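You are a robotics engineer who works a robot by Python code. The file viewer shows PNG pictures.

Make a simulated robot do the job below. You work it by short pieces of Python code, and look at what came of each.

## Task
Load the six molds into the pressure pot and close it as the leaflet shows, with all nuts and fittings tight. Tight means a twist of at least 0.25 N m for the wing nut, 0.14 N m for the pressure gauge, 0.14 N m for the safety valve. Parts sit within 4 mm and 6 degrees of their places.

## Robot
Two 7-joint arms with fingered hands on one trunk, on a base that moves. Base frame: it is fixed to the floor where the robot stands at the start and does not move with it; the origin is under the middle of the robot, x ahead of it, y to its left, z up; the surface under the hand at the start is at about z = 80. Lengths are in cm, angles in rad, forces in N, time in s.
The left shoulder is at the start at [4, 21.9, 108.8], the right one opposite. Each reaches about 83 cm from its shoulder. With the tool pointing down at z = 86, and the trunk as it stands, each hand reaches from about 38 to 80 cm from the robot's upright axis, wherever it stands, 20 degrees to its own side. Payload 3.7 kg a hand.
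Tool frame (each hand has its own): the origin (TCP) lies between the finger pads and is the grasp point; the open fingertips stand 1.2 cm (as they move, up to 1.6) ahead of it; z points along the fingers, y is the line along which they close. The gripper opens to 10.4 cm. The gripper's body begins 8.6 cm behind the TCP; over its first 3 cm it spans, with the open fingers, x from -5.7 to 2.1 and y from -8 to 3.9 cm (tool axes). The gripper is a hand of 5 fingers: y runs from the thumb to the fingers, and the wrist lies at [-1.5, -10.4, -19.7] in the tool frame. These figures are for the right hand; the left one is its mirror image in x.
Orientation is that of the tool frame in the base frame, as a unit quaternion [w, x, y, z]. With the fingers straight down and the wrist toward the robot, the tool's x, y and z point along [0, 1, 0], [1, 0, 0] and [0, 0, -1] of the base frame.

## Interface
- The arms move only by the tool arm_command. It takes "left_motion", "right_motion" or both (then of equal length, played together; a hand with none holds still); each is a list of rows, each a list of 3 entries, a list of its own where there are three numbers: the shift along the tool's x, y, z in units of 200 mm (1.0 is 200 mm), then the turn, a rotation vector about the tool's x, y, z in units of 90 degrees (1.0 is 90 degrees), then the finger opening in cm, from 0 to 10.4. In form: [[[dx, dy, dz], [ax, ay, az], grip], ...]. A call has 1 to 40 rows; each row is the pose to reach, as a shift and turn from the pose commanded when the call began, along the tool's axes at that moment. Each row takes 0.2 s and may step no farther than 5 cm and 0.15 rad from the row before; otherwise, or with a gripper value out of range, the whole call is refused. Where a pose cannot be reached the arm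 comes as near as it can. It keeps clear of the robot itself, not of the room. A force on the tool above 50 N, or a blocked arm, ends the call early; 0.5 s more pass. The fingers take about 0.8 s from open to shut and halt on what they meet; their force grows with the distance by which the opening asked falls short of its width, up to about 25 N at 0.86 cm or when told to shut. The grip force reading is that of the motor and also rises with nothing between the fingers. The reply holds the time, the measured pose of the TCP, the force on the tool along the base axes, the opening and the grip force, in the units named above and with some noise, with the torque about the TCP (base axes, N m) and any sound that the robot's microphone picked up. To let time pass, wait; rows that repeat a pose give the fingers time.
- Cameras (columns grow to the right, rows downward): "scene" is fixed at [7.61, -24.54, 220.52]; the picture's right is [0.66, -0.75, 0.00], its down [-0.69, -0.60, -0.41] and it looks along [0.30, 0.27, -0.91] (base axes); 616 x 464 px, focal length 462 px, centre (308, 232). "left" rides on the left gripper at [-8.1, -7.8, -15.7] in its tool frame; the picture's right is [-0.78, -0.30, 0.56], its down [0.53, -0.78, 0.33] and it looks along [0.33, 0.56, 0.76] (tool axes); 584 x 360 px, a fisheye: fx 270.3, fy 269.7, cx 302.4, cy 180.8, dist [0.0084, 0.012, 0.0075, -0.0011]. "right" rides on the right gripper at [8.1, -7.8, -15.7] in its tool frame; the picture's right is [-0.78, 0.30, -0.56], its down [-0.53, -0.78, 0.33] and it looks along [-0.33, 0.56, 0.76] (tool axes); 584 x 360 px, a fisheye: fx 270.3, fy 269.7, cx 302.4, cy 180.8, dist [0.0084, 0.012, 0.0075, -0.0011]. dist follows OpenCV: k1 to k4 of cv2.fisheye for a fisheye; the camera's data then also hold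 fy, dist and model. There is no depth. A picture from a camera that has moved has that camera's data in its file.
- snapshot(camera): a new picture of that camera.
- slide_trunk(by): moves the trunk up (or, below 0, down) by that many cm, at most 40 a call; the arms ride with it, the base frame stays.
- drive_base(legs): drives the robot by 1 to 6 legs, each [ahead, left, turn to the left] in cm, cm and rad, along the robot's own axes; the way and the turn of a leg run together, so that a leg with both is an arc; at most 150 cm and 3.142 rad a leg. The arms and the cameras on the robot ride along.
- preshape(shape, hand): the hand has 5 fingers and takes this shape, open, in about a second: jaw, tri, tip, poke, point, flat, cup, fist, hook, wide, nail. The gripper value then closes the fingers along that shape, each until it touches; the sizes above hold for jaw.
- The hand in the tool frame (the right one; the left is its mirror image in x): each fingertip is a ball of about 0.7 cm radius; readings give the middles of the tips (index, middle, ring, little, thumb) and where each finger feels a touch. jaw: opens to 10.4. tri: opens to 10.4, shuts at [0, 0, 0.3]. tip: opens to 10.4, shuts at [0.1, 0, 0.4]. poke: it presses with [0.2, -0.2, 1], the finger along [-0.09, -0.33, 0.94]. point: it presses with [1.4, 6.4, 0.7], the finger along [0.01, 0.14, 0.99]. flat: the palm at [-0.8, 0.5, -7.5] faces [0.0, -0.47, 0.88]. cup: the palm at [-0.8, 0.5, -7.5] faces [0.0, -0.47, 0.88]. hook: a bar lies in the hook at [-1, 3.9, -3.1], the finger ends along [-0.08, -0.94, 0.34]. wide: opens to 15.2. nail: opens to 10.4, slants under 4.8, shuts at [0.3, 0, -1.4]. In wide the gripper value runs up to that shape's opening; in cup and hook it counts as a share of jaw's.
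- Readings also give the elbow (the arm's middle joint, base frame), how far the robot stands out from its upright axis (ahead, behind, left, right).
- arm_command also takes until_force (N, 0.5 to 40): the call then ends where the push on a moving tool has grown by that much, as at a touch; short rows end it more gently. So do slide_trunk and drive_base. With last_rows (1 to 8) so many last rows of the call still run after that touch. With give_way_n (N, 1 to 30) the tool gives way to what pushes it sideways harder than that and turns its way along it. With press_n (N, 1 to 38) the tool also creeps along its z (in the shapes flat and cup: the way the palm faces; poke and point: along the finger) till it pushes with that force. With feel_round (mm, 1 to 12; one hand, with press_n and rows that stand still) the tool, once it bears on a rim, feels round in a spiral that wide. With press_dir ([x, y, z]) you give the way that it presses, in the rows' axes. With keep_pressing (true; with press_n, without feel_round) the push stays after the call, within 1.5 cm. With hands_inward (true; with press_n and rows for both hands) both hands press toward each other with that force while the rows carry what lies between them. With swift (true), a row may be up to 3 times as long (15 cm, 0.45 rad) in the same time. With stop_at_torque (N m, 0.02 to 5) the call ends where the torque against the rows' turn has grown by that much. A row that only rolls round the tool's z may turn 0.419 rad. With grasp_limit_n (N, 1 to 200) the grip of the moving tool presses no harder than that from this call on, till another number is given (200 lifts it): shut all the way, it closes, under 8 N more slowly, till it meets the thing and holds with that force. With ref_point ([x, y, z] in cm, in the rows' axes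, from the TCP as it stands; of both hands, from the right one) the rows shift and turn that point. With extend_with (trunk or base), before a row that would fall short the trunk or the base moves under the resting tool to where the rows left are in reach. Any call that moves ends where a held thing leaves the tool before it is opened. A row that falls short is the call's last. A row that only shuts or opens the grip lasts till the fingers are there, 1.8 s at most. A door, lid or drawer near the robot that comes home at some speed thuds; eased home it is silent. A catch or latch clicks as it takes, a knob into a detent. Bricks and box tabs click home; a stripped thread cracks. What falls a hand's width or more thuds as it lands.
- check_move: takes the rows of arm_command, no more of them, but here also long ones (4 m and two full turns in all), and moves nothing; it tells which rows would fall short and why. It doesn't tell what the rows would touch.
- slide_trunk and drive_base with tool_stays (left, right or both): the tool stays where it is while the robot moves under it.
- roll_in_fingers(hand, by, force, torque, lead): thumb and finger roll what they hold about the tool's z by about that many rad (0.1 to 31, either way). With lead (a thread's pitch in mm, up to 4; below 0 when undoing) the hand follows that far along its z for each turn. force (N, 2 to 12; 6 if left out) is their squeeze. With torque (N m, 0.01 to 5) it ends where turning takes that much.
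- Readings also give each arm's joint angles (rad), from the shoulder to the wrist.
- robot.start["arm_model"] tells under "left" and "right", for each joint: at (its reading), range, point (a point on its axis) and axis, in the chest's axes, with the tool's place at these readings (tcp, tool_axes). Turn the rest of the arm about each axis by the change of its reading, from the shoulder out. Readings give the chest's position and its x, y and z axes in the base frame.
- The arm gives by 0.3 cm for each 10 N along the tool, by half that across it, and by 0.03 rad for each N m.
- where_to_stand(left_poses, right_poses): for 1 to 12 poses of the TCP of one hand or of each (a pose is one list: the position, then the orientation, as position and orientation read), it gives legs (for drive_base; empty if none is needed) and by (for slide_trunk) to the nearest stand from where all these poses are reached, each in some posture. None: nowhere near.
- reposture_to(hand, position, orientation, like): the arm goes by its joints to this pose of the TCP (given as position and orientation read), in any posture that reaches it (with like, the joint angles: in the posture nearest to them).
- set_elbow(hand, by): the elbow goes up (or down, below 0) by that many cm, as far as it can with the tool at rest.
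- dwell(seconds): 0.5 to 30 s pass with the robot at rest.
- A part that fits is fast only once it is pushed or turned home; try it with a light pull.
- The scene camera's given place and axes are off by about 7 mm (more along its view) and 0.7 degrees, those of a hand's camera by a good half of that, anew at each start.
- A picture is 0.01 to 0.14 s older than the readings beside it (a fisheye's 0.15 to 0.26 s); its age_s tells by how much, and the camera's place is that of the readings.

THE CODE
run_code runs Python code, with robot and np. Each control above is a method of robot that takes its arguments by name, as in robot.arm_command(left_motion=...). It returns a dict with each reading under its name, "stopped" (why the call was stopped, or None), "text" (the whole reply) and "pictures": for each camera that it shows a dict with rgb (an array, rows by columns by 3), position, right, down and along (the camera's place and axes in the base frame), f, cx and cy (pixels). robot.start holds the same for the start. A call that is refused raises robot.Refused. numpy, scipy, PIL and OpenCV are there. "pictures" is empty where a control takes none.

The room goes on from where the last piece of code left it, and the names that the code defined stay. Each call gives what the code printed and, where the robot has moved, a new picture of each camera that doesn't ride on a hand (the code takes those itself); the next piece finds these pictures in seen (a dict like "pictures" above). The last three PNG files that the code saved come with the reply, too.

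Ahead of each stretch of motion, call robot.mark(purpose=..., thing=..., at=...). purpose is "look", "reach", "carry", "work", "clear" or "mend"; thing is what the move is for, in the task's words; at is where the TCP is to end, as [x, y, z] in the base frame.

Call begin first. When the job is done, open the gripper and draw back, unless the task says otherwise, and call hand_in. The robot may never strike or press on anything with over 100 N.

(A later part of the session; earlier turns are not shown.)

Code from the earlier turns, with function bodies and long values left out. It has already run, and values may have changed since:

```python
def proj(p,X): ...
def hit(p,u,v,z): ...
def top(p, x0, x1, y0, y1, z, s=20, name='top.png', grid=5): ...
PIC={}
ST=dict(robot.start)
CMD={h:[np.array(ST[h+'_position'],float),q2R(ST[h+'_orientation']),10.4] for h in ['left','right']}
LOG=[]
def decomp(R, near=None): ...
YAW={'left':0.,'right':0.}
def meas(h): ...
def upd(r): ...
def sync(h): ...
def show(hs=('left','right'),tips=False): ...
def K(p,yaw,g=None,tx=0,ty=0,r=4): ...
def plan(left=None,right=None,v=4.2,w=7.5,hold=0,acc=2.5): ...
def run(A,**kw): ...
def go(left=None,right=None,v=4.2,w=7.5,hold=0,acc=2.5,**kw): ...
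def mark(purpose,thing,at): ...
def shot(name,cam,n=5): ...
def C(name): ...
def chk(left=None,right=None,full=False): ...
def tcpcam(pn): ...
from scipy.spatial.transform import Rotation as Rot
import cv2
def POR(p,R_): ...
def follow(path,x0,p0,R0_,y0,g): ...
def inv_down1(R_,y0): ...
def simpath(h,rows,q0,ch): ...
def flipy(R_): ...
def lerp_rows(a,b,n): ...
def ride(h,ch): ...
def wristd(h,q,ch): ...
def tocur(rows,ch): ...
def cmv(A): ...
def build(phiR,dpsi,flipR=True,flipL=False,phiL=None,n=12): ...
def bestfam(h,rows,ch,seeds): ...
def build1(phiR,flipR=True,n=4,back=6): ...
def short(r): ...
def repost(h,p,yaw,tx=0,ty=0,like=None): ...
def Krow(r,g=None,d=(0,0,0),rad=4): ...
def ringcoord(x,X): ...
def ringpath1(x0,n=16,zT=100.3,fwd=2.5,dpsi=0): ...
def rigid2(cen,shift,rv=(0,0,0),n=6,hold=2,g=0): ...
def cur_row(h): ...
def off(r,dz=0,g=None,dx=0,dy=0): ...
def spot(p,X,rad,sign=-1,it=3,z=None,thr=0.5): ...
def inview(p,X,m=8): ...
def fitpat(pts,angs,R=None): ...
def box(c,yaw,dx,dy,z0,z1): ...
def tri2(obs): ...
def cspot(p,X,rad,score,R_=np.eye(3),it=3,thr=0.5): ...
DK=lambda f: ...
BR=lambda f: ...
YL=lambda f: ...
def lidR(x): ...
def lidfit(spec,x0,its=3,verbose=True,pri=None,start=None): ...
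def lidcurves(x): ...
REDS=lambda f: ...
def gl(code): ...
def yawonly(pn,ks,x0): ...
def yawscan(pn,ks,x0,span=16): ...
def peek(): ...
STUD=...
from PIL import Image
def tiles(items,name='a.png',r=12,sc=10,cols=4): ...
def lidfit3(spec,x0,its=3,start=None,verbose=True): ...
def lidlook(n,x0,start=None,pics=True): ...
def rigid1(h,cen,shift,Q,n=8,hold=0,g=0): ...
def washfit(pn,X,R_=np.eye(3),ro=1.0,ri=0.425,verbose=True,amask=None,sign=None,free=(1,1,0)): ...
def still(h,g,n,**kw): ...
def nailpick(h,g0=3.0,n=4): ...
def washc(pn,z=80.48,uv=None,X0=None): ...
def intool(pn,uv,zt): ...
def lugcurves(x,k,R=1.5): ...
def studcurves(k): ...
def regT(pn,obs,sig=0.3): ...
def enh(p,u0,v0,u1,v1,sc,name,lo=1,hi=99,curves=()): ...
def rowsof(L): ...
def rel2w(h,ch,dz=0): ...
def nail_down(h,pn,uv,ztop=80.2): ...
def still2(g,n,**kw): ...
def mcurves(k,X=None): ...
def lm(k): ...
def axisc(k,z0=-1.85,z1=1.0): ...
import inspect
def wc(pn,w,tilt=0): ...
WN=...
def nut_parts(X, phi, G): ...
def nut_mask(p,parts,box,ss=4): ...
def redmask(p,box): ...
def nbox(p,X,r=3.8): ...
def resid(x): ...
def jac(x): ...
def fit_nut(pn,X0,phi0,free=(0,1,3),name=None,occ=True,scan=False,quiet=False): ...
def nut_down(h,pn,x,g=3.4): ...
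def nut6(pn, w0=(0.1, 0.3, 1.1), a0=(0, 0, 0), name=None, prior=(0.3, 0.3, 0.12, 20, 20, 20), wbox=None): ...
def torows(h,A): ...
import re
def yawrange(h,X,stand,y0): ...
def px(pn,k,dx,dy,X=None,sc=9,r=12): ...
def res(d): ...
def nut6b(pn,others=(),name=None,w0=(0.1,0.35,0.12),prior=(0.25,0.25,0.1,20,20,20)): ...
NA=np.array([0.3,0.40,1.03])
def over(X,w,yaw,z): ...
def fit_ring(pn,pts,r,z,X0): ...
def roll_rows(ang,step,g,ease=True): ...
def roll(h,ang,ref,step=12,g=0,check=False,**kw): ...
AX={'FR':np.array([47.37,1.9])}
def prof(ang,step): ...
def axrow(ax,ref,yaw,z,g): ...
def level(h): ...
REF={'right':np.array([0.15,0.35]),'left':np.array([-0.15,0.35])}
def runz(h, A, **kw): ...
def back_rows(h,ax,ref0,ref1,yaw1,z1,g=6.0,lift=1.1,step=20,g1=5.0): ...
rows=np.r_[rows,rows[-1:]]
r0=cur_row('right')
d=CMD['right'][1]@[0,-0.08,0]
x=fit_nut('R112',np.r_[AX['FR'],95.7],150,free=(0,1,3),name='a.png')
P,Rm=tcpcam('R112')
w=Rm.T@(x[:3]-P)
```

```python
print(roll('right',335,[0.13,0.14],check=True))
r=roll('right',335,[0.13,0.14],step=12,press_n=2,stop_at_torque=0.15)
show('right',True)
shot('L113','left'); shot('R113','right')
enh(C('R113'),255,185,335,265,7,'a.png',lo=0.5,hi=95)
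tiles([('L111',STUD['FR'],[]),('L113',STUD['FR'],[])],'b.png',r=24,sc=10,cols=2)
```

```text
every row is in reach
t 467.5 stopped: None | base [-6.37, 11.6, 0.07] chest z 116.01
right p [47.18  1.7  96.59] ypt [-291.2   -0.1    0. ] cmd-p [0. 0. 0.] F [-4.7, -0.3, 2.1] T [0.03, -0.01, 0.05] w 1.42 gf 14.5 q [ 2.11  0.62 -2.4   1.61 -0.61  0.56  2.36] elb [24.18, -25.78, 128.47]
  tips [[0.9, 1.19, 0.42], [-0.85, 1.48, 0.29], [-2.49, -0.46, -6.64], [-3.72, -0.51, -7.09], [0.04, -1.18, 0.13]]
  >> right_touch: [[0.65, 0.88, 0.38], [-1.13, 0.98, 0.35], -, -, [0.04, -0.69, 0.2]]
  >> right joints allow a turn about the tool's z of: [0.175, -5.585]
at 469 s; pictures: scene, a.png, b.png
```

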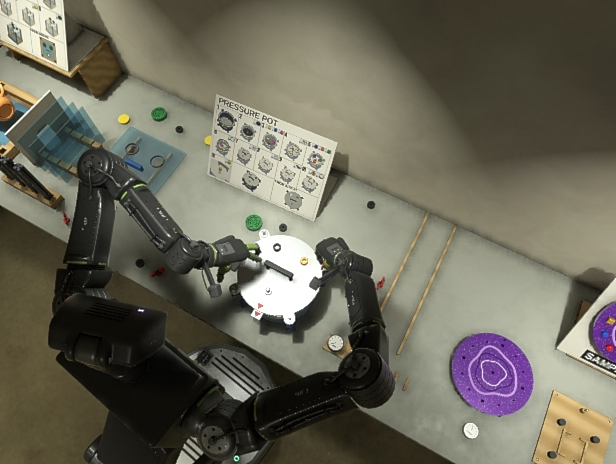

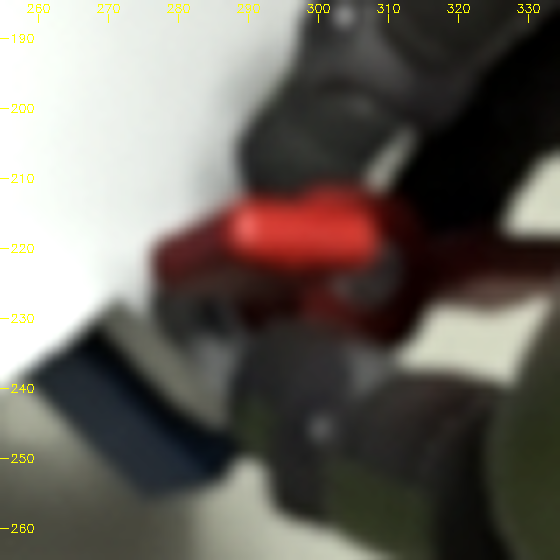

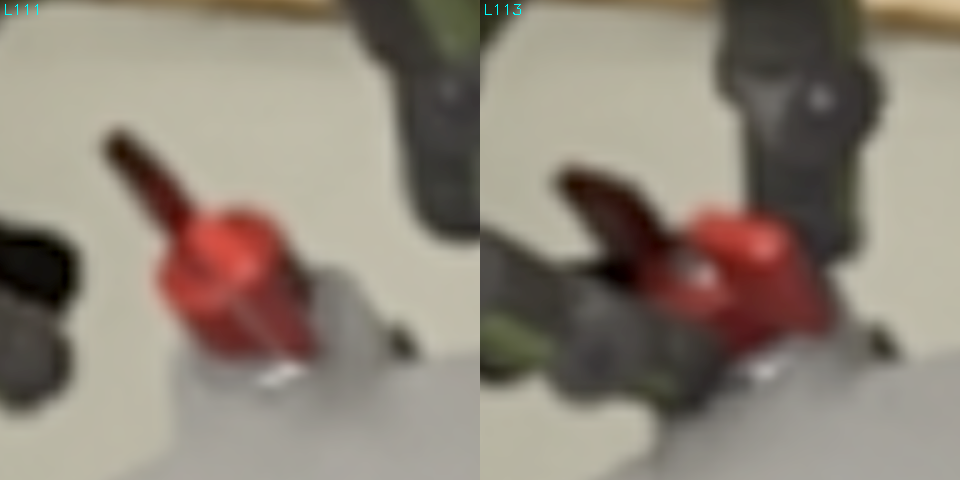

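```python
import copy
for n in('L109','L110','L111','L113'):
    q=copy.copy(PIC['L111']); q['rgb']=PIC[n]['rgb']; PIC[n+'s']=q
p=C('L111s')
enh(p,int(proj(p,STUD['FR'])[0])-22,int(proj(p,STUD['FR'])[1])-16,int(proj(p,STUD['FR'])[0])+22,int(proj(p,STUD['FR'])[1])+24,14,'c.png')
q=copy.copy(PIC['L111']); q['rgb']=PIC['L108']['rgb']; PIC['L108s']=q
tiles([(n+'s',STUD['FR']+[0,0,-0.7],[]) for n in('L108','L109','L111','L113')],'b.png',r=16,sc=14,cols=2)
x=fit_nut('L111s',np.r_[AX['FR'],95.7],168,free=(0,1,3),occ=False)
for n,f in(('L109',128),('L110',167),('L111',168),('L113',10)):
    fit_nut(n+'s',x[:3],f,free=(2,3),name=None)
print([(e['clock'],e['right_position'][2],e['right_contact_force'][2]) for e in LOG[-9:] if 'right_position' in e])
```

```text
L111s nut [ 47.56   1.82  95.7  165.48] cost 9.2
L109s nut [ 47.56   1.82  95.88 125.05] cost 10.0
L110s nut [ 47.56   1.82  95.72 166.6 ] cost 7.3
L111s nut [ 47.56   1.82  95.68 165.  ] cost 7.1
L113s nut [47.56  1.82 95.55  7.49] cost 7.6
[(417.7, 102.57, -0.2), (420.2, 98.79, 1.1), (421.1, 98.76, -0.3), (422.0, 98.22, 0.1), (428.9, 96.97, 1.4), (439.4, 96.71, 2.3), (453.1, 96.73, -0.2), (458.1, 96.66, -0.2), (467.5, 96.59, 2.1)]
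at 469 s; pictures: c.png, b.png
```

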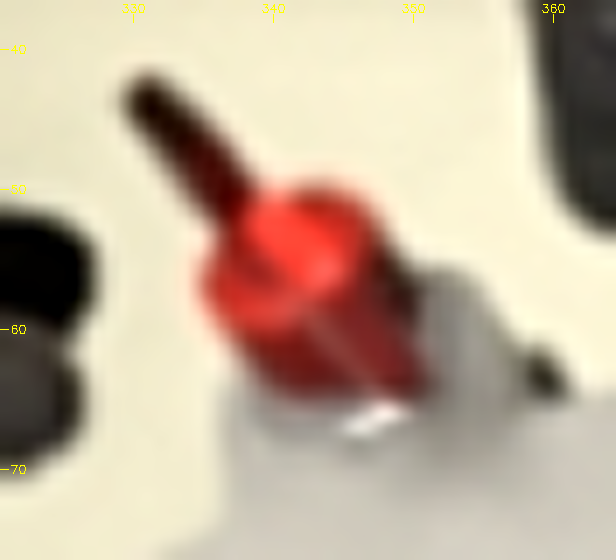

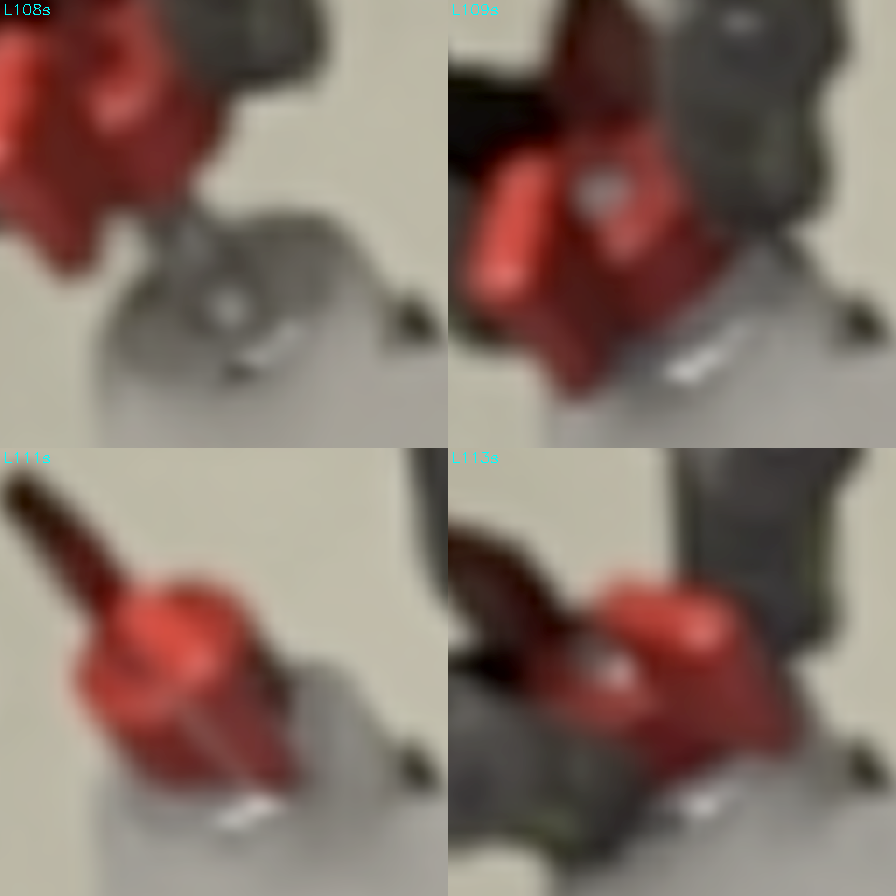

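```python
def regrip(h,k,ref0,yaw1,z1,lim=16,ref1=None):
    ref1=REF[h] if ref1 is None else ref1
    rows=back_rows(h,AX[k],ref0,ref1,yaw1,z1,g1=4.5); e=rows[-1].copy(); e[6]=0
    mark('reach','wing nut',e[:3]); runz(h,np.r_[rows,[e]],grasp_limit_n=lim)
def hubref(h):
    T_=ST.get(h+'_touch'); print('touch',T_,'tips',np.round(ST[h+'_fingertips'],2)[[0,1,4]].tolist())
REF={'right':np.array([0.12,0.2]),'left':np.array([-0.12,0.2])}
AX['FR']=np.array([47.33,1.83])
regrip('right','FR',[0.13,0.14],-56,96.63); show('right',True)
shot('R114','right'); x=fit_nut('R114',np.r_[AX['FR'],95.55],7.5,free=(0,1,3),name='a.png'); P,Rm=tcpcam('R114'); w=Rm.T@(x[:3]-P); print(P,w)
```

```text
t 475.3 stopped: None | base [-6.37, 11.59, 0.07] chest z 115.83
right p [47.26  1.87 96.5 ] ypt [-56.   -0.4   0.4] cmd-p [-0.14  0.06  0.13] F [-2.0, -2.2, -0.7] T [-0.03, -0.02, -0.06] w 1.1 gf 15.9 q [ 2.01  0.26 -2.15  1.62 -1.65  1.54 -0.83] elb [28.32, -14.64, 127.94]
  tips [[0.91, 1.04, 0.42], [-0.93, 1.02, 0.36], [-2.52, -0.61, -6.07], [-3.59, -0.84, -6.7], [-0.14, -1.43, 0.2]]
  >> right_touch: [[0.92, 0.68, 0.42], [-0.67, 0.63, 0.39], -, -, [-0.04, -0.9, 0.23]]
  >> right joints allow a turn about the tool's z of: [4.189, -1.745]
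R114 nut [47.07  1.89 95.55  7.7 ] cost 6.7
[47.25  1.97 96.45] [-0.2  -0.03  0.9 ]
at 476 s; pictures: scene, a.png
```

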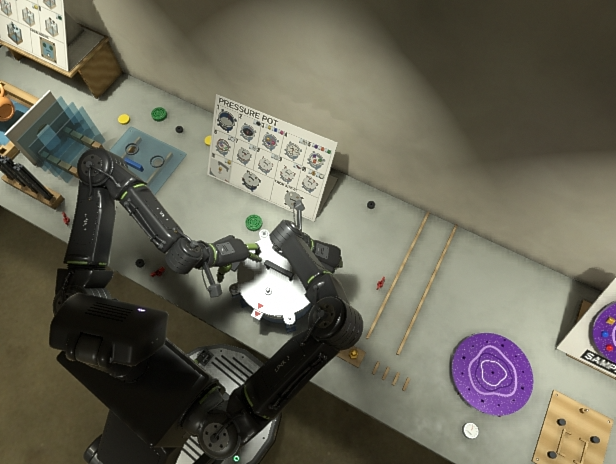

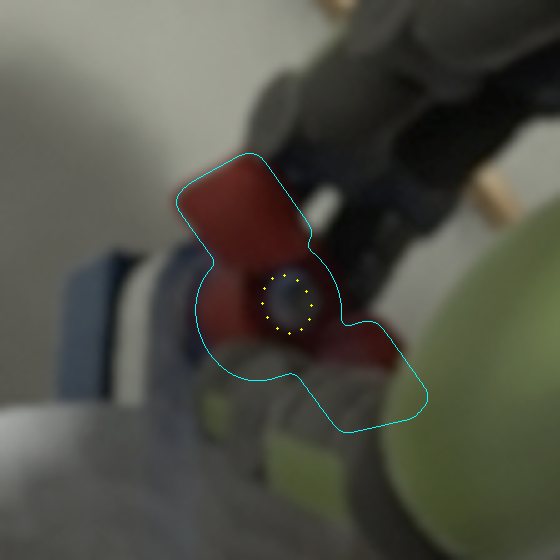

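```python
mark('work','wing nut',[47.3,1.8,96.4])
print(roll('right',240,[-0.1,0.0],check=True))
r=roll('right',240,[-0.1,0.0],step=12,press_n=2,stop_at_torque=0.2)
show('right',True)
shot('L115','left'); shot('R115','right')
q=copy.copy(PIC['L111']); q['rgb']=PIC['L115']['rgb']; PIC['L115s']=q
x=fit_nut('L115s',[47.56,1.82,95.5],0,free=(2,3),scan=True,name='b.png')
enh(C('R115'),255,185,335,265,7,'a.png',lo=0.5,hi=95)
```

```text
every row is in reach
t 481.5 stopped: None | base [-6.37, 11.59, 0.07] chest z 115.91
right p [47.32  1.88 96.37] ypt [-296.    -0.3   -0.6] cmd-p [0. 0. 0.] F [2.7, -0.4, 1.7] T [0.03, -0.04, 0.06] w 1.0 gf 17.0 q [ 2.12  0.63 -2.38  1.66 -0.77  0.51  2.57] elb [24.1, -26.05, 128.69]
  tips [[0.95, 0.98, 0.42], [-0.81, 0.87, 0.25], [-2.45, -0.38, -6.55], [-3.72, -0.64, -7.01], [0.01, -1.45, 0.2]]
  >> right_touch: [[0.68, 0.7, 0.38], [-0.52, 0.68, 0.57], -, -, [0.02, -0.87, 0.19]]
  >> right joints allow a turn about the tool's z of: [0.175, -5.76]
L115s nut [ 47.56   1.82  95.54 134.79] cost 7.1
at 483 s; pictures: scene, b.png, a.png
```

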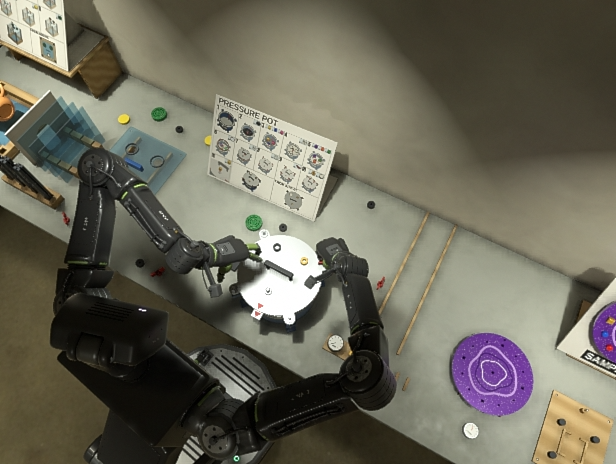

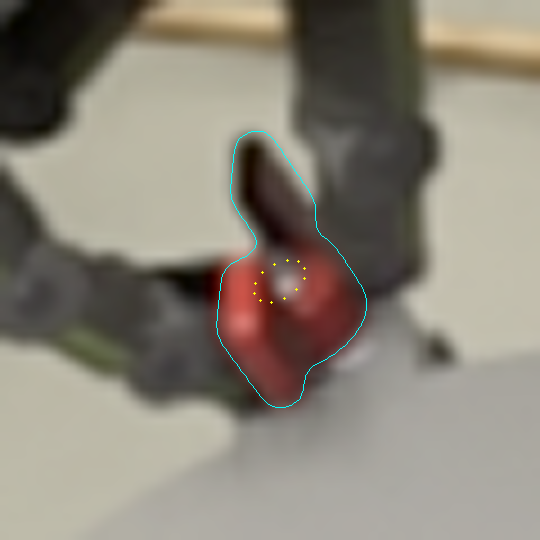

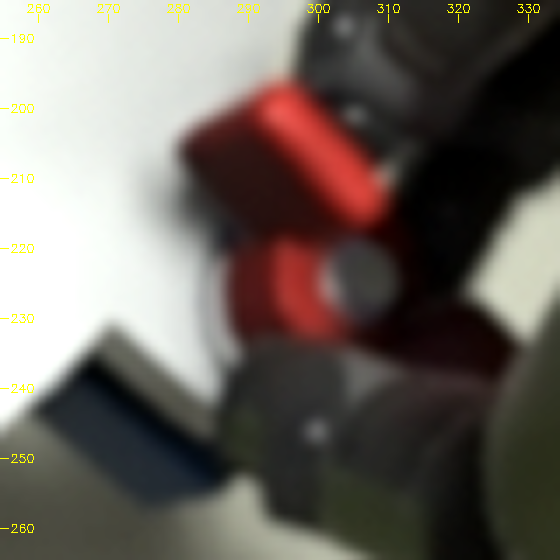

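```python
def nutref(h,pn,k,zb,phi,name=None,scan=False):
    shot(pn,h); P,Rm=tcpcam(pn); x=fit_nut(pn,np.r_[AX[k],zb],phi,free=(0,1,3),name=name,scan=scan,quiet=True); w=Rm.T@(x[:3]-P)
    offs=(x[3]-90-YAW[h]+90)%180-90; print(pn,'nut in tool',w.round(2),'phi',round(x[3]%180,1),'offset',round(offs,1)); return w,x[3],offs
AX['FR']=np.array([47.25,1.85])
regrip('right','FR',[-0.1,0.0],44,96.5,lim=18); show('right',True)
w,phi,offs=nutref('right','R116','FR',95.45,135,'a.png')
```

```text
t 491.1 stopped: None | base [-6.37, 11.59, 0.07] chest z 116.04
right p [47.2   1.58 96.4 ] ypt [43.9 -0.6 -0.3] cmd-p [-0.01  0.04  0.1 ] F [-0.6, -1.1, 2.5] T [0.07, 0.01, -0.01] w 1.36 gf 12.3 q [ 1.98  0.76 -2.12  1.81 -1.59  0.63 -2.76] elb [23.36, -29.03, 124.8]
  tips [[0.92, 1.4, 0.41], [-0.83, 1.31, 0.16], [-2.57, -0.73, -6.17], [-3.56, -0.81, -6.62], [0.03, -1.15, 0.15]]
  >> right_touch: [[0.72, 1.19, 0.65], [-0.45, 0.97, 0.28], -, -, [0.08, -0.66, 0.28]]
  >> right joints allow a turn about the tool's z of: [6.109, 0.0]
R116 nut in tool [-0.16  0.47  0.9 ] phi 132.8 offset -1.2
at 492 s; pictures: scene, a.png
```

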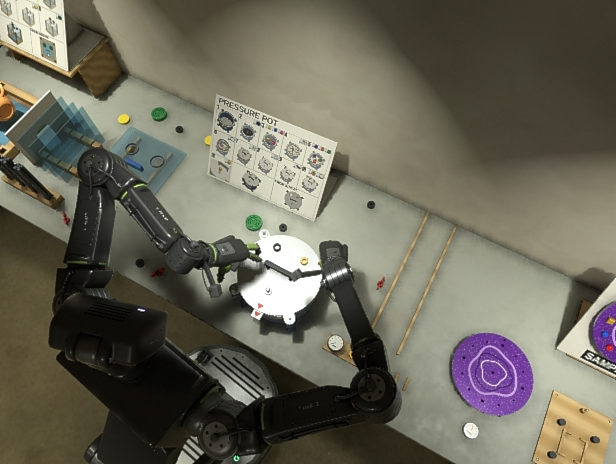

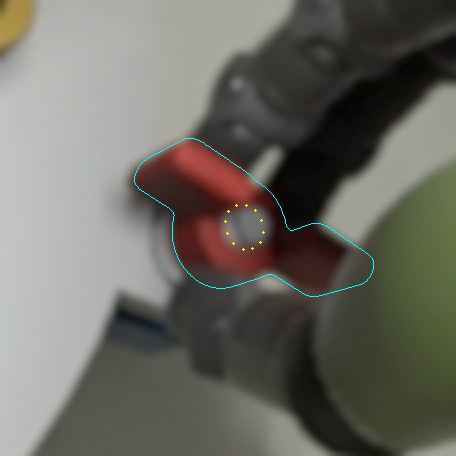

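```python
mark('work','wing nut',[47.3,1.8,96.3])
r=roll('right',338,[0.02,0.32],step=10,press_n=1.2,stop_at_torque=0.2)
show('right',True)
shot('L117','left')
q=copy.copy(PIC['L111']); q['rgb']=PIC['L117']['rgb']; PIC['L117s']=q
x=fit_nut('L117s',[47.56,1.82,95.4],0,free=(2,3),scan=True,name='b.png')
w,phi,offs=nutref('right','R117','FR',95.35,YAW['right']+90,'a.png')
```

```text
t 501.0 stopped: None | base [-6.37, 11.6, 0.07] chest z 116.09
right p [46.92  1.53 96.48] ypt [-294.    -0.4   -0. ] cmd-p [0. 0. 0.] F [-5.1, -1.9, 0.7] T [0.07, 0.0, 0.12] w 0.94 gf 17.8 q [ 2.14  0.62 -2.43  1.64 -0.64  0.51  2.43] elb [24.08, -26.0, 129.31]
  tips [[0.74, 0.99, 0.29], [-0.93, 1.42, 0.31], [-2.54, -0.34, -6.63], [-3.74, -0.38, -7.01], [-0.01, -0.59, 0.09]]
  >> right_touch: [[0.63, 0.87, 0.81], [-0.87, 1.18, 0.37], -, -, [0.03, -0.47, 0.1]]
  >> right joints allow a turn about the tool's z of: [0.175, -5.76]
L117s nut [47.56  1.82 95.42  9.36] cost 5.7
R117 nut in tool [-0.32  0.56  1.01] phi 4.4 offset 28.4
at 503 s; pictures: scene, b.png, a.png
```

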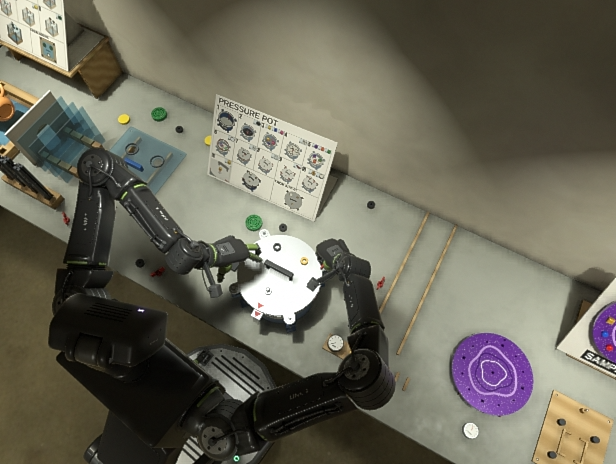

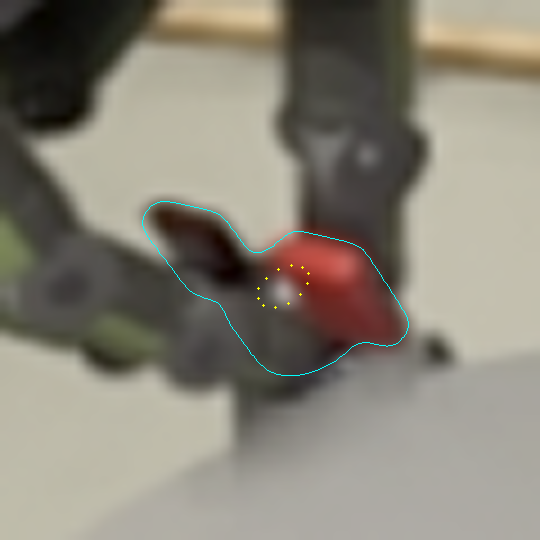

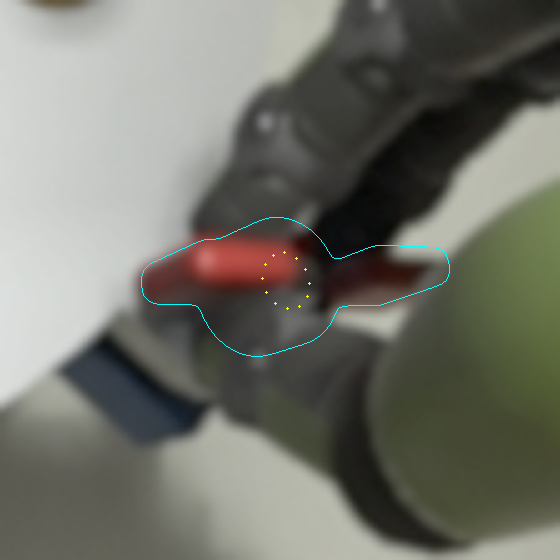

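```python
FK=np.array([-0.45,-0.03])
def fork_rows(h,ax,ref0,yaw1,zb,g=1.9,step=20,g0=None):
    r0=cur_row(h); y0=r0[3]; z0=r0[2]; zt=zb+4.0; g0=g if g0 is None else g0; ref0=np.array(ref0[:2]); rows=[]
    if g0!=g: rows.append(axrow(ax,ref0,y0,z0+0.1,g0))
    rows.append(axrow(ax,ref0*0.6,y0,z0+0.5*(zt-z0),g0))
    f=prof(yaw1-y0,step); zz=np.zeros(2)
    for s in f[:-1]: rows.append(axrow(ax,zz,y0+(yaw1-y0)*s,zt,g))
    rows+= [axrow(ax,FK*0.8,yaw1,zt-0.5,g),axrow(ax,FK,yaw1,zb+2.5,g),axrow(ax,FK,yaw1,zb+2.0,g)]
    return np.array(rows)
rows=fork_rows('right',AX['FR'],[0,0.35],-92,95.4,g0=3.4); rows=np.r_[rows,rows[-1:],rows[-1:]]
mark('reach','wing nut',rows[-1][:3]); runz('right',rows,grasp_limit_n=200); show('right',True)
w,phi,offs=nutref('right','R118','FR',95.4,6,'a.png')
shot('L118','left'); tiles([('L118',STUD['FR']+[0,0,-0.3],[])],'b.png',r=24,sc=10,cols=1)
```

```text
t 508.2 stopped: None | base [-6.37, 11.59, 0.07] chest z 115.95
right p [47.87  1.72 97.41] ypt [-91.8   0.    0.5] cmd-p [-0.17  0.08 -0.01] F [-0.6, 0.4, -0.4] T [-0.02, 0.02, 0.01] w 1.85 gf 0.1 q [ 1.96  0.1  -2.2   1.24 -1.32  1.75 -0.53] elb [29.48, -10.12, 126.87]
  tips [[0.86, 1.57, 0.42], [-0.95, 1.8, 0.35], [-2.52, -0.73, -5.7], [-3.61, -0.79, -6.18], [0.06, -1.7, 0.29]]
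  >> left_mean force: [0.02, -0.01, 0.06]
  >> right_mean force: [-0.17, 0.0, 0.12]
  >> right joints allow a turn about the tool's z of: [3.665, -2.443]
R118 nut in tool [-0.9  -0.29  1.99] phi 176.0 offset -2.0
at 511 s; pictures: scene, a.png, b.png
```

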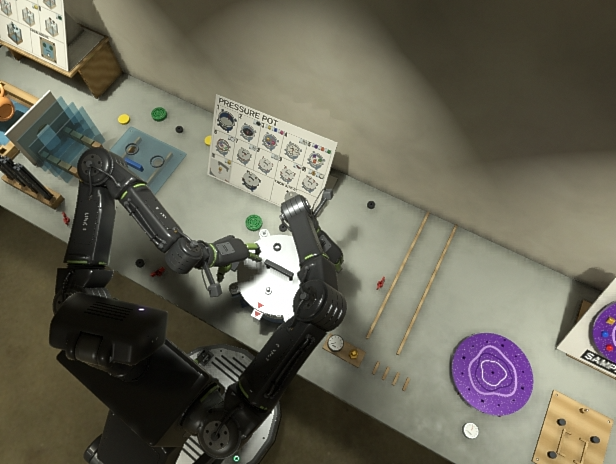

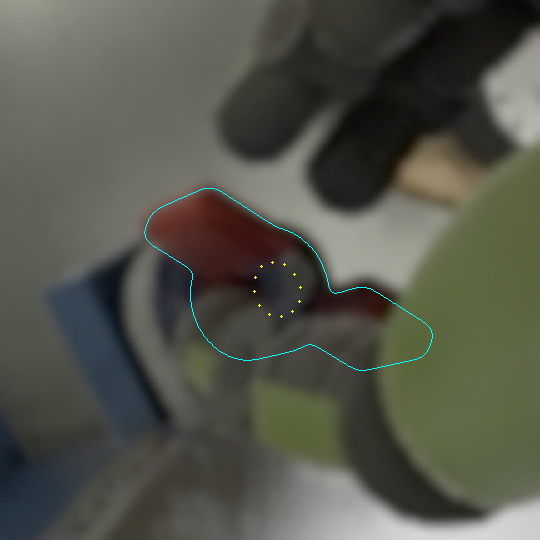

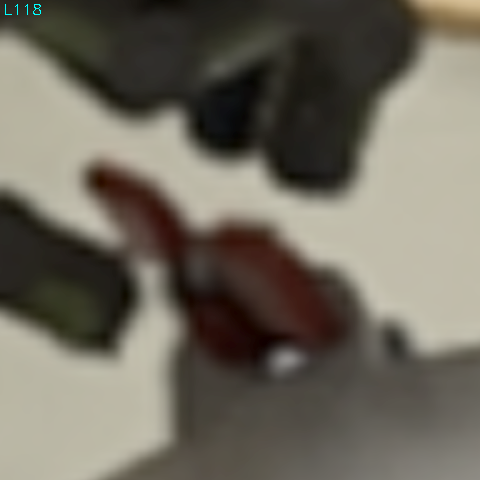

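```python
def taxis(h,k):
    P=meas(h)[0]; F=np.array(ST[h+'_contact_force']); T_=np.array(ST[h+'_wrist_torque']); r_=(P[:2]-AX[k])/100
    return round(T_[2]+r_[0]*F[1]-r_[1]*F[0],3)
def fork_turn(h,k,zb,ang,stop,fast=32,step=5,g=1.9,hold=0):
    y0=YAW[h]; a=list(np.arange(8,fast+.1,8)); s=a[-1] if a else 0
    a+=list(np.arange(s+step,ang+.01,step)); a=a[:40-hold]; a+=[a[-1]]*hold
    rows=np.array([axrow(AX[k],FK,y0-x,zb+2.0,g) for x in a])
    kw={} if stop is None else dict(stop_at_torque=stop)
    r=runz(h,rows,**kw); print('turned',round(y0-decomp(meas(h)[1],YAW[h])[0],1),'torque about stud',taxis(h,k)); return r
AX['FR']=np.array([47.15,1.9])
mark('work','wing nut',[47.3,1.8,97.4])
fork_turn('right','FR',95.35,200,0.2); show('right',True)
shot('L119','left'); q=copy.copy(PIC['L111']); q['rgb']=PIC['L119']['rgb']; PIC['L119s']=q
x=fit_nut('L119s',[47.56,1.82,95.4],0,free=(2,3),scan=True,name='b.png')
w,phi,offs=nutref('right','R119','FR',95.35,YAW['right']+130,'a.png')
```

```text
turned 60.7 torque about stud 0.292
t 513.5 stopped: stopped in row 11 (right hand): the torque grew by the amount asked; the commanded pose is now the measured one | base [-6.37, 11.59, 0.07] chest z 116.3
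right p [47.51  1.28 97.39] ypt [-152.7    0.     0.3] cmd-p [0. 0. 0.] F [0.5, -0.3, 0.4] T [-0.05, -0.03, 0.29] w 1.87 gf 0.1 q [ 1.79  0.   -2.26  0.64 -0.82  2.01  0.09] elb [30.44, -6.68, 121.85]
  tips [[0.86, 1.57, 0.42], [-0.82, 1.77, 0.49], [-2.52, -0.73, -5.7], [-3.61, -0.79, -6.18], [-0.3, -2.02, 0.33]]
  >> right_touch: [-, [-1.25, 1.63, 0.45], -, -, [0.15, -1.73, 0.3]]
  >> right joints allow a turn about the tool's z of: [2.618, -3.316]
  >> stopped in row 11 (right hand): the torque grew by the amount asked; the commanded pose is now the measured one
L119s nut [ 47.56   1.82  95.19 167.73] cost 2.8
R119 nut in tool [-0.51  0.05  1.85] phi 168.4 offset 51.1
at 516 s; pictures: scene, b.png, a.png
```

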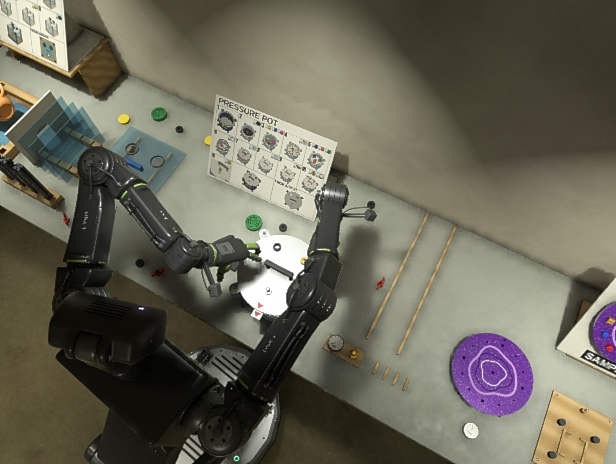

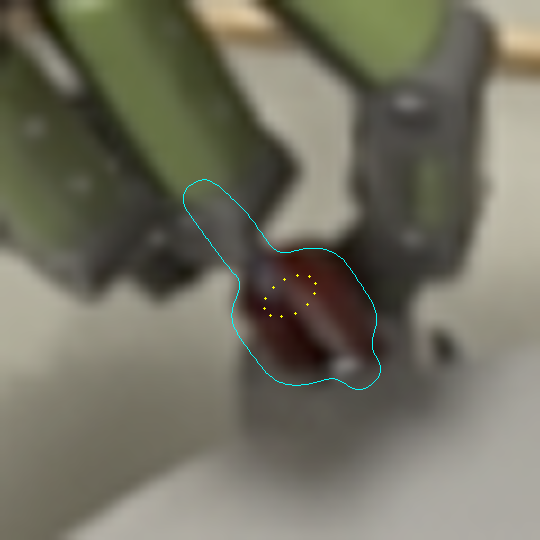

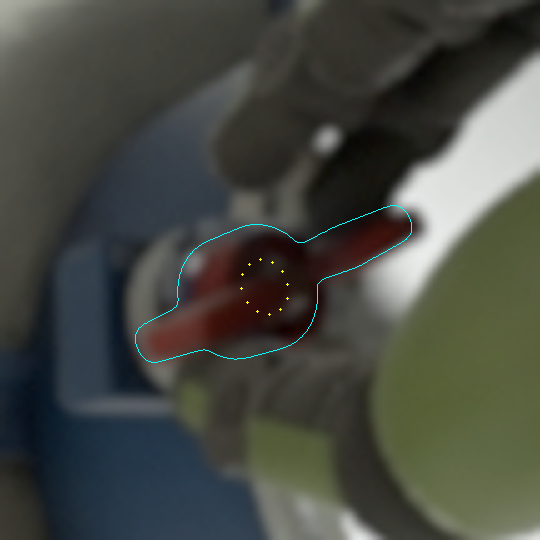

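```python
def topup(h,k,deg,n=3,ref=None,g=None):
    ref=FK if ref is None else ref; g=CMD[h][2] if g is None else g; y0=YAW[h]
    rows=[[[0,0,0],[0,0,float(deg*min(i+1,n)/n/90)],float(g)] for i in range(n+2)]
    upd(robot.arm_command(**{h+'_motion':rows},ref_point=[float(ref[0]),float(ref[1]),0.])); YAW[h]=y0-deg; sync(h); CMD[h][2]=g
    print('yaw',round(YAW[h],1),'torque about stud',taxis(h,k),'T',ST[h+'_wrist_torque'],'F',ST[h+'_contact_force'],[l for l in ST['text'].split('\n') if 'sound' in l or 'crack' in l or 'click' in l])
topup('right','FR',12); show('right',True)
w,phi,offs=nutref('right','R120','FR',95.35,YAW['right']+140,'a.png')
```

```text
yaw -164.7 torque about stud 0.285 T [-0.01, 0.05, 0.28] F [1.0, -0.1, -1.5] []
t 519.4 stopped: None | base [-6.37, 11.59, 0.07] chest z 115.76
right p [47.64  1.34 97.26] ypt [-164.7    0.1    0.3] cmd-p [0. 0. 0.] F [1.0, -0.1, -1.5] T [-0.01, 0.05, 0.28] w 1.73 gf 0.0 q [ 1.78  0.01 -2.31  0.58 -0.68  2.01  0.25] elb [30.7, -7.1, 121.6]
  tips [[0.86, 1.57, 0.42], [-0.78, 1.64, 0.4], [-2.52, -0.73, -5.7], [-3.61, -0.79, -6.18], [0.03, -1.67, 0.27]]
  >> left_mean force: [0.07, -0.18, 0.01]
  >> right_mean force: [0.16, 1.28, -1.56]
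  >> right_touch: [-, [-1.13, 1.4, 0.34], -, -, [0.42, -1.44, 0.33]]
  >> right joints allow a turn about the tool's z of: [2.269, -3.491]
R120 nut in tool [-0.58  0.17  2.02] phi 156.5 offset 51.3
at 520 s; pictures: scene, a.png
```

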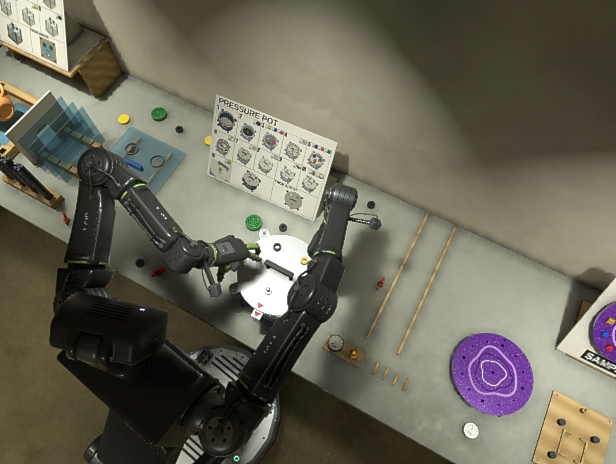

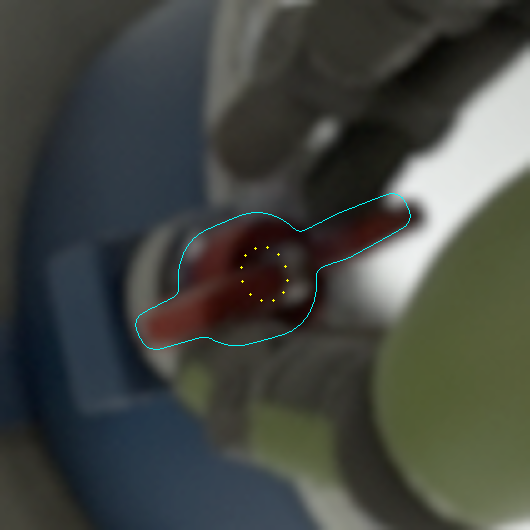

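```python
def topup2(h,k,deg,stop,step=3,ref=None):
    ref=FK if ref is None else ref; g=CMD[h][2]; y0=YAW[h]; n=int(round(deg/step))
    rows=[[[0,0,0],[0,0,float(step*(i+1)/90)],float(g)] for i in range(n)]
    r=upd(robot.arm_command(**{h+'_motion':rows},ref_point=[float(ref[0]),float(ref[1]),0.],stop_at_torque=stop)); YAW[h]=y0-deg/2; sync(h); CMD[h][2]=g
    print('turned',round(y0-YAW[h],1),'torque about stud',taxis(h,k),'T',ST[h+'_wrist_torque'],'F',ST[h+'_contact_force'],r['stopped'],[l for l in ST['text'].split('\n') if 'sound' in l or 'crack' in l or 'click' in l])
topup2('right','FR',24,0.1); show('right',True)
w,phi,offs=nutref('right','R121','FR',95.35,YAW['right']+140,'a.png')
```

```text
turned 16.6 torque about stud 0.29 T [-0.04, -0.03, 0.29] F [-0.2, 0.5, -1.0] stopped in row 7 (right hand): the torque grew by the amount asked; the commanded pose is now the measured one []
t 524.6 stopped: stopped in row 7 (right hand): the torque grew by the amount asked; the commanded pose is now the measured one | base [-6.37, 11.59, 0.07] chest z 115.96
right p [47.3   1.33 97.28] ypt [-181.3    0.2    0.3] cmd-p [0. 0. 0.] F [-0.2, 0.5, -1.0] T [-0.04, -0.03, 0.29] w 1.83 gf 0.1 q [ 1.76  0.08 -2.2   0.59 -0.64  1.98  0.53] elb [30.95, -9.1, 120.84]
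  tips [[0.86, 1.57, 0.42], [-0.77, 1.6, 0.4], [-2.52, -0.73, -5.7], [-3.61, -0.79, -6.18], [-0.01, -1.76, 0.39]]
  >> right_touch: [-, [-1.15, 1.29, 0.43], -, -, [0.4, -1.37, 0.27]]
  >> right joints allow a turn about the tool's z of: [2.094, -3.665]
  >> stopped in row 7 (right hand): the torque grew by the amount asked; the commanded pose is now the measured one
R121 nut in tool [-0.65  0.14  1.99] phi 139.1 offset 50.4
at 526 s; pictures: scene, a.png
```

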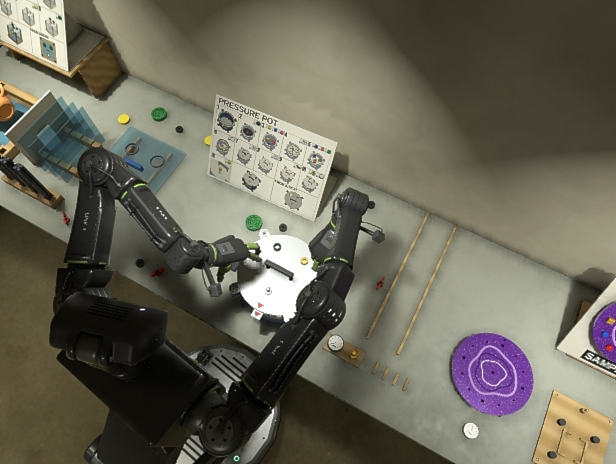

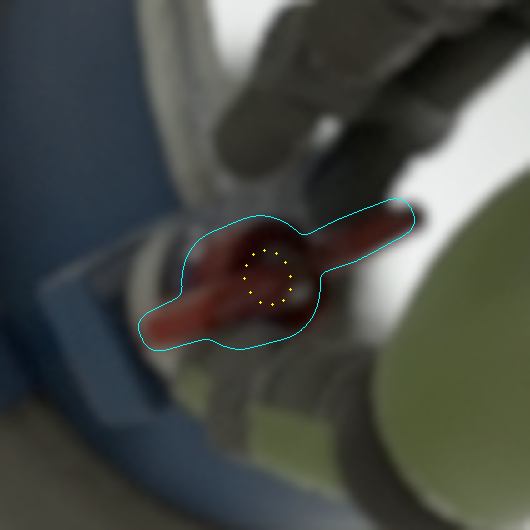

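```python
def topup(h,k,deg,n=3,ref=None,g=None,hold=0):
    ref=FK if ref is None else ref; g=CMD[h][2] if g is None else g; y0=YAW[h]
    rows=[[[0,0,0],[0,0,float(deg*min(i+1,n)/n/90)],float(g)] for i in range(n+hold)]
    upd(robot.arm_command(**{h+'_motion':rows},ref_point=[float(ref[0]),float(ref[1]),0.])); YAW[h]=y0-deg; sync(h); CMD[h][2]=g
    print('yaw',round(YAW[h],1),'torque about stud',taxis(h,k),'T',ST[h+'_wrist_torque'],'F',ST[h+'_contact_force'],[l for l in ST['text'].split('\n') if 'sound' in l or 'crack' in l or 'click' in l])
topup('right','FR',8)
r=robot.snapshot(camera='right'); print(r['text'][:1500])
```

```text
yaw -188.9 torque about stud 0.347 T [-0.04, -0.02, 0.34] F [1.6, -2.6, 0.7] []
taken
at 530 s; pictures: scene
```

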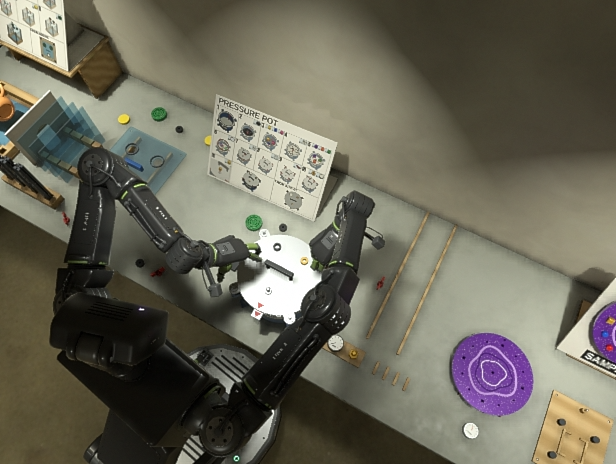

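```python
r0=cur_row('right'); l0=cur_row('left'); print(r0,l0)
XB=np.array([58.3,-12.0,80.15]); XC=np.array([14.8,43.3,80.15])
for n in('R106','R105'): print(fit_nut(n,XB,9.2,quiet=True))
Rk=[K(r0[:3]+[0,0,4],-165,2.5,r=2),K([53,-7,100],-120,4,r=6),K([XB[0],XB[1],90],-83,4,r=4),K([XB[0],XB[1],85],-81,4)]
Lk=[K([19,36,102],-80,6,r=7),K([XC[0],XC[1],91],-105,4,r=4),K([XC[0],XC[1],85],-105,4)]
print(chk(left=Lk,right=Rk,full=True))
print(short(cmv(plan(left=Lk+[K([XC[0],XC[1],81],-105,4)],right=Rk+[K([XB[0],XB[1],81],-81,4)]))))
sc_=shot('S120','scene'); 
enh(sc_,40,195,110,250,12,'a.png'); print(proj(sc_,WN['D']))
```

```text
[  47.2     1.35   97.31 -188.92    0.27    0.38    1.9 ] [ 29.   17.  103.5 -15.    0.    0.   10.4]
[ 58.43 -12.15  80.15   9.48]
[ 58.67 -12.53  80.15   9.4 ]
right rows 5-8/18 from [  48.    1.  101. -162.] to [  50.   -3.  101. -140.] (row 5: joint 3, 6 at its end (1 is at the shoulder); short by 1.0 cm and 0.122 rad; another posture of the arm reaches the last pose; with extend_with the robot looks for a place from which the rows are in reach)
right hand would fall short: row 5, 6, 7, 8 (row 5: joint 3, 6 at its end (1 is at the shoulder); short by 1.0 cm and 0.122 rad; another posture of the arm reaches the last pose; with extend_with the robot looks for a place from which the rows are in reach)
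[ 66.02 218.16]
at 533 s; pictures: scene, a.png
```

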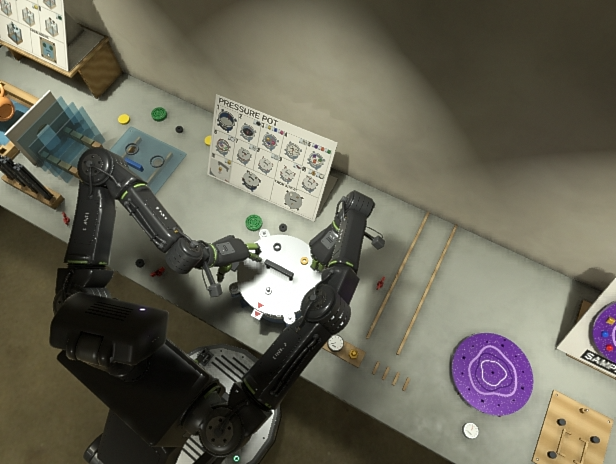

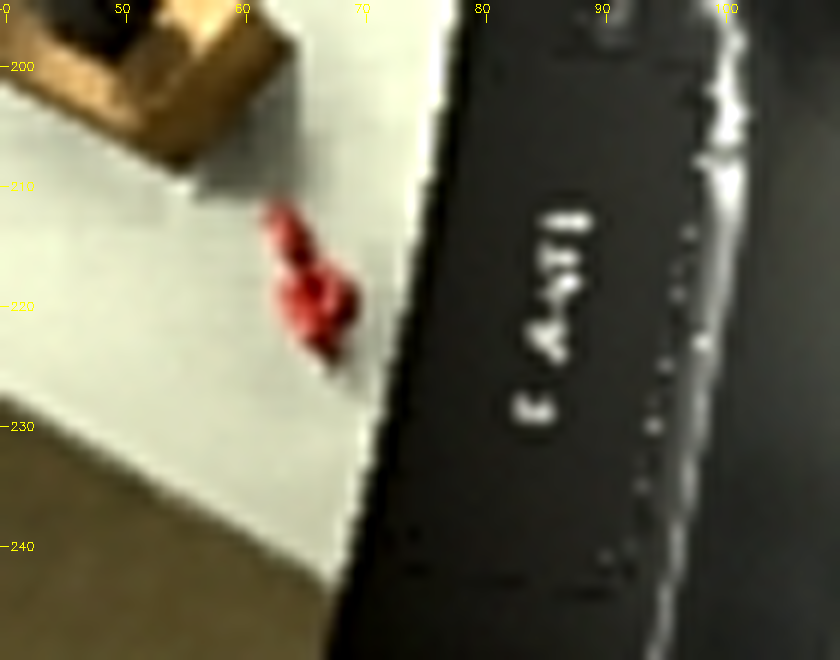

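```python
p=C('R106'); x=fit_nut('R106',XB,9.2,quiet=True)
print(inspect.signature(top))
g_=np.arange(-6,6,0.02); gx,gy=np.meshgrid(g_,g_); e1=np.array([np.cos(np.radians(x[3])),np.sin(np.radians(x[3])),0]); e2=np.array([e1[1],-e1[0],0])
ims=[]
for n in('R106','R42'):
    p=C(n); x=fit_nut(n,XB,9.2,quiet=True); U=proj(p,np.r_[x[:2],80.65]+gx[...,None]*e2-gy[...,None]*e1)
    im=cv2.remap(p['rgb'],U[...,0].astype(np.float32),U[...,1].astype(np.float32),cv2.INTER_CUBIC).copy()
    for k in range(-5,6): cv2.line(im,(300+50*k,295),(300+50*k,305),(0,255,255),1)
    ims.append(im)
Image.fromarray(np.hstack(ims)).save('a.png')
a_,b_=hit(sc_,63,212.3,81.9),hit(sc_,67,223.3,81.9); print(a_,b_,np.degrees(np.arctan2(*(a_-b_)[1::-1])),hit(sc_,66,219.5,80.9))
sw=np.array([axrow(AX['FR'],[0,0],y,99.5,2.5) for y in np.linspace(-190,-85,8)])
print(short(cmv({'right':np.r_[sw,rowsof([[53,-7,100,-82],[58.4,-12.1,92,-81],[58.4,-12.1,85,-81],[58.4,-12.1,81,-81]])]})))
```

```text
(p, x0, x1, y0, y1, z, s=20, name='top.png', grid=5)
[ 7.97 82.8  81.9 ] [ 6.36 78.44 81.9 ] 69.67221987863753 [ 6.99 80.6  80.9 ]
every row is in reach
at 535 s; pictures: scene, a.png
```

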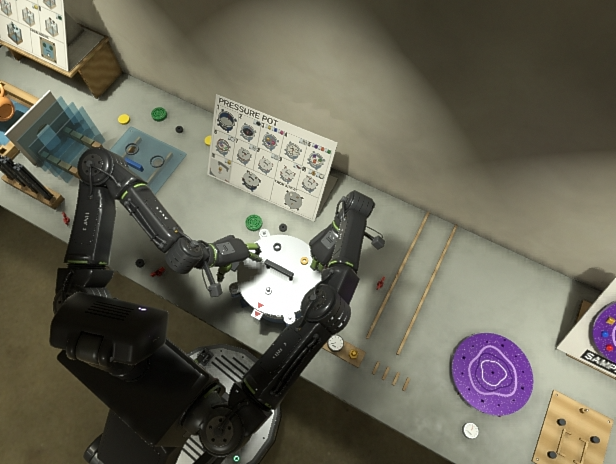

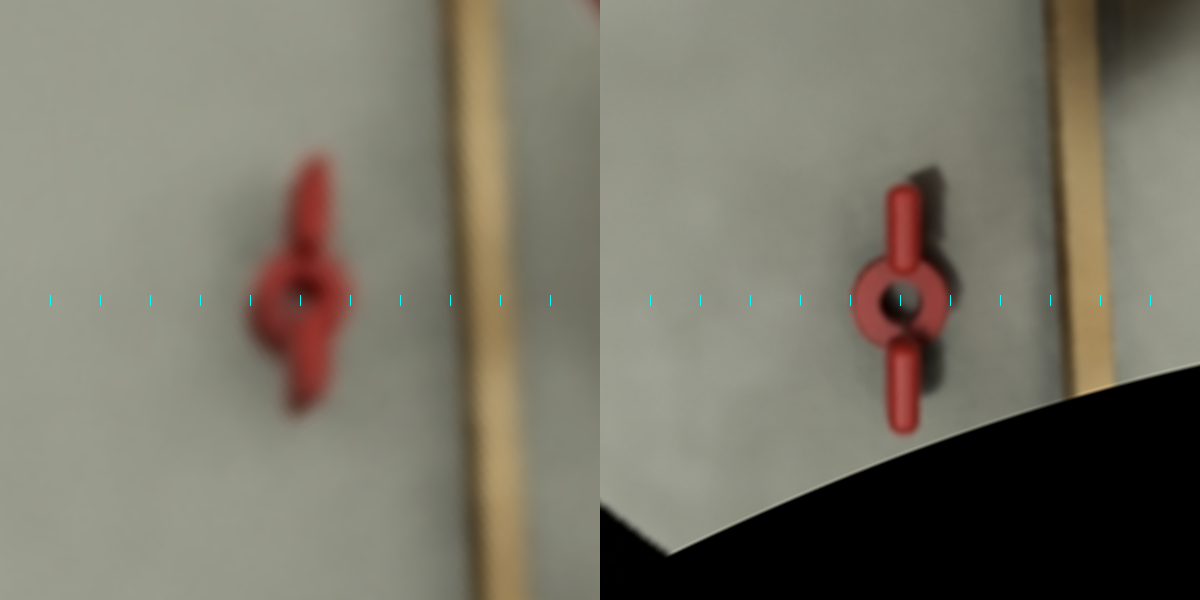

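```python
mark('work','wing nut',[47.3,1.4,97.3])
topup('right','FR',10)
TQ={'FR':taxis('right','FR')}
mark('clear','wing nut',[47.2,1.9,99.6])
y0=YAW['right']; rows=[axrow(AX['FR'],FK,y0+6,97.35,2.2),axrow(AX['FR'],FK,y0+14,97.7,2.6),axrow(AX['FR'],FK*0.5,y0+18,99.0,2.6)]
rows+=[axrow(AX['FR'],[0,0],y,99.6,2.6) for y in y0+18+prof(-100-y0-18,19)*(-100-y0-18)]
runz('right',np.array(rows)); shot('L121','left')
mark('reach','wing nut',[XB[0],XB[1],85])
XB=np.array([58.4,-12.15,80.15])
Rk=[K([53,-7,100],-85,3.2,r=6),K([XB[0],XB[1],90],-81,3.2,r=4),K([XB[0],XB[1],84.6],-80.7,3.2)]
Lk=[K([19,36,102],-80,6,r=7),K([XC[0],XC[1],91],-105,4,r=4),K([XC[0],XC[1],84.6],-105,3.8)]
c=chk(left=Lk,right=Rk); print(c)
if c.startswith('ok'):
    go(left=Lk,right=Rk,hold=2); show()
    shot('R122','right'); shot('L122','left')
    xb=fit_nut('R122',XB,9.3,name='a.png'); xc=fit_nut('L122',XC,165,name='b.png')
    fit_nut('R122',XB,9.3,free=(0,1,2,3)); fit_nut('L122',XC,165,free=(0,1,2,3))
tiles([('L121',STUD['FR']+[0,0,-0.7],[])],'c.png',r=18,sc=12,cols=1)
```

```text
yaw -199.0 torque about stud 0.318 T [0.0, 0.05, 0.32] F [-0.4, -2.2, -0.5] []
ok 16
t 544.3 stopped: None | base [-6.37, 11.59, 0.07] chest z 115.95
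left p [14.64 43.25 84.43] ypt [-104.9   -0.3    0. ] cmd-p [0.16 0.05 0.17] F [-0.4, 0.7, -0.5] T [0.0, 0.01, 0.0] w 3.78 gf 0.0 q [ 1.42  1.62 -1.87  2.18  2.02 -1.11 -1.59] elb [-5.82, 65.33, 115.13]
right p [ 58.34 -12.37  84.82] ypt [-81.2  -0.2   0.1] cmd-p [ 0.06  0.22 -0.22] F [0.3, 0.3, -0.3] T [0.0, 0.01, 0.04] w 2.94 gf 0.0 q [ 1.61  0.26 -2.21  0.84 -1.7   1.44 -1.01] elb [31.0, -14.78, 116.12]
  >> left_mean force: [-0.07, -0.01, -0.09]
  >> right_mean force: [-0.09, 0.02, 0.2]
  >> left joints allow a turn about the tool's z of: [2.618, -1.222]
  >> right joints allow a turn about the tool's z of: [0.349, -1.571]
R122 nut [ 58.18 -12.14  80.15   9.12] cost 19.5
L122 nut [ 14.7   43.31  80.15 166.92] cost 4.8
R122 nut [ 58.28 -12.    80.4    9.13] cost 19.3
L122 nut [ 14.67  43.35  80.23 166.97] cost 4.8
at 544 s; pictures: scene, a.png, b.png, c.png
```

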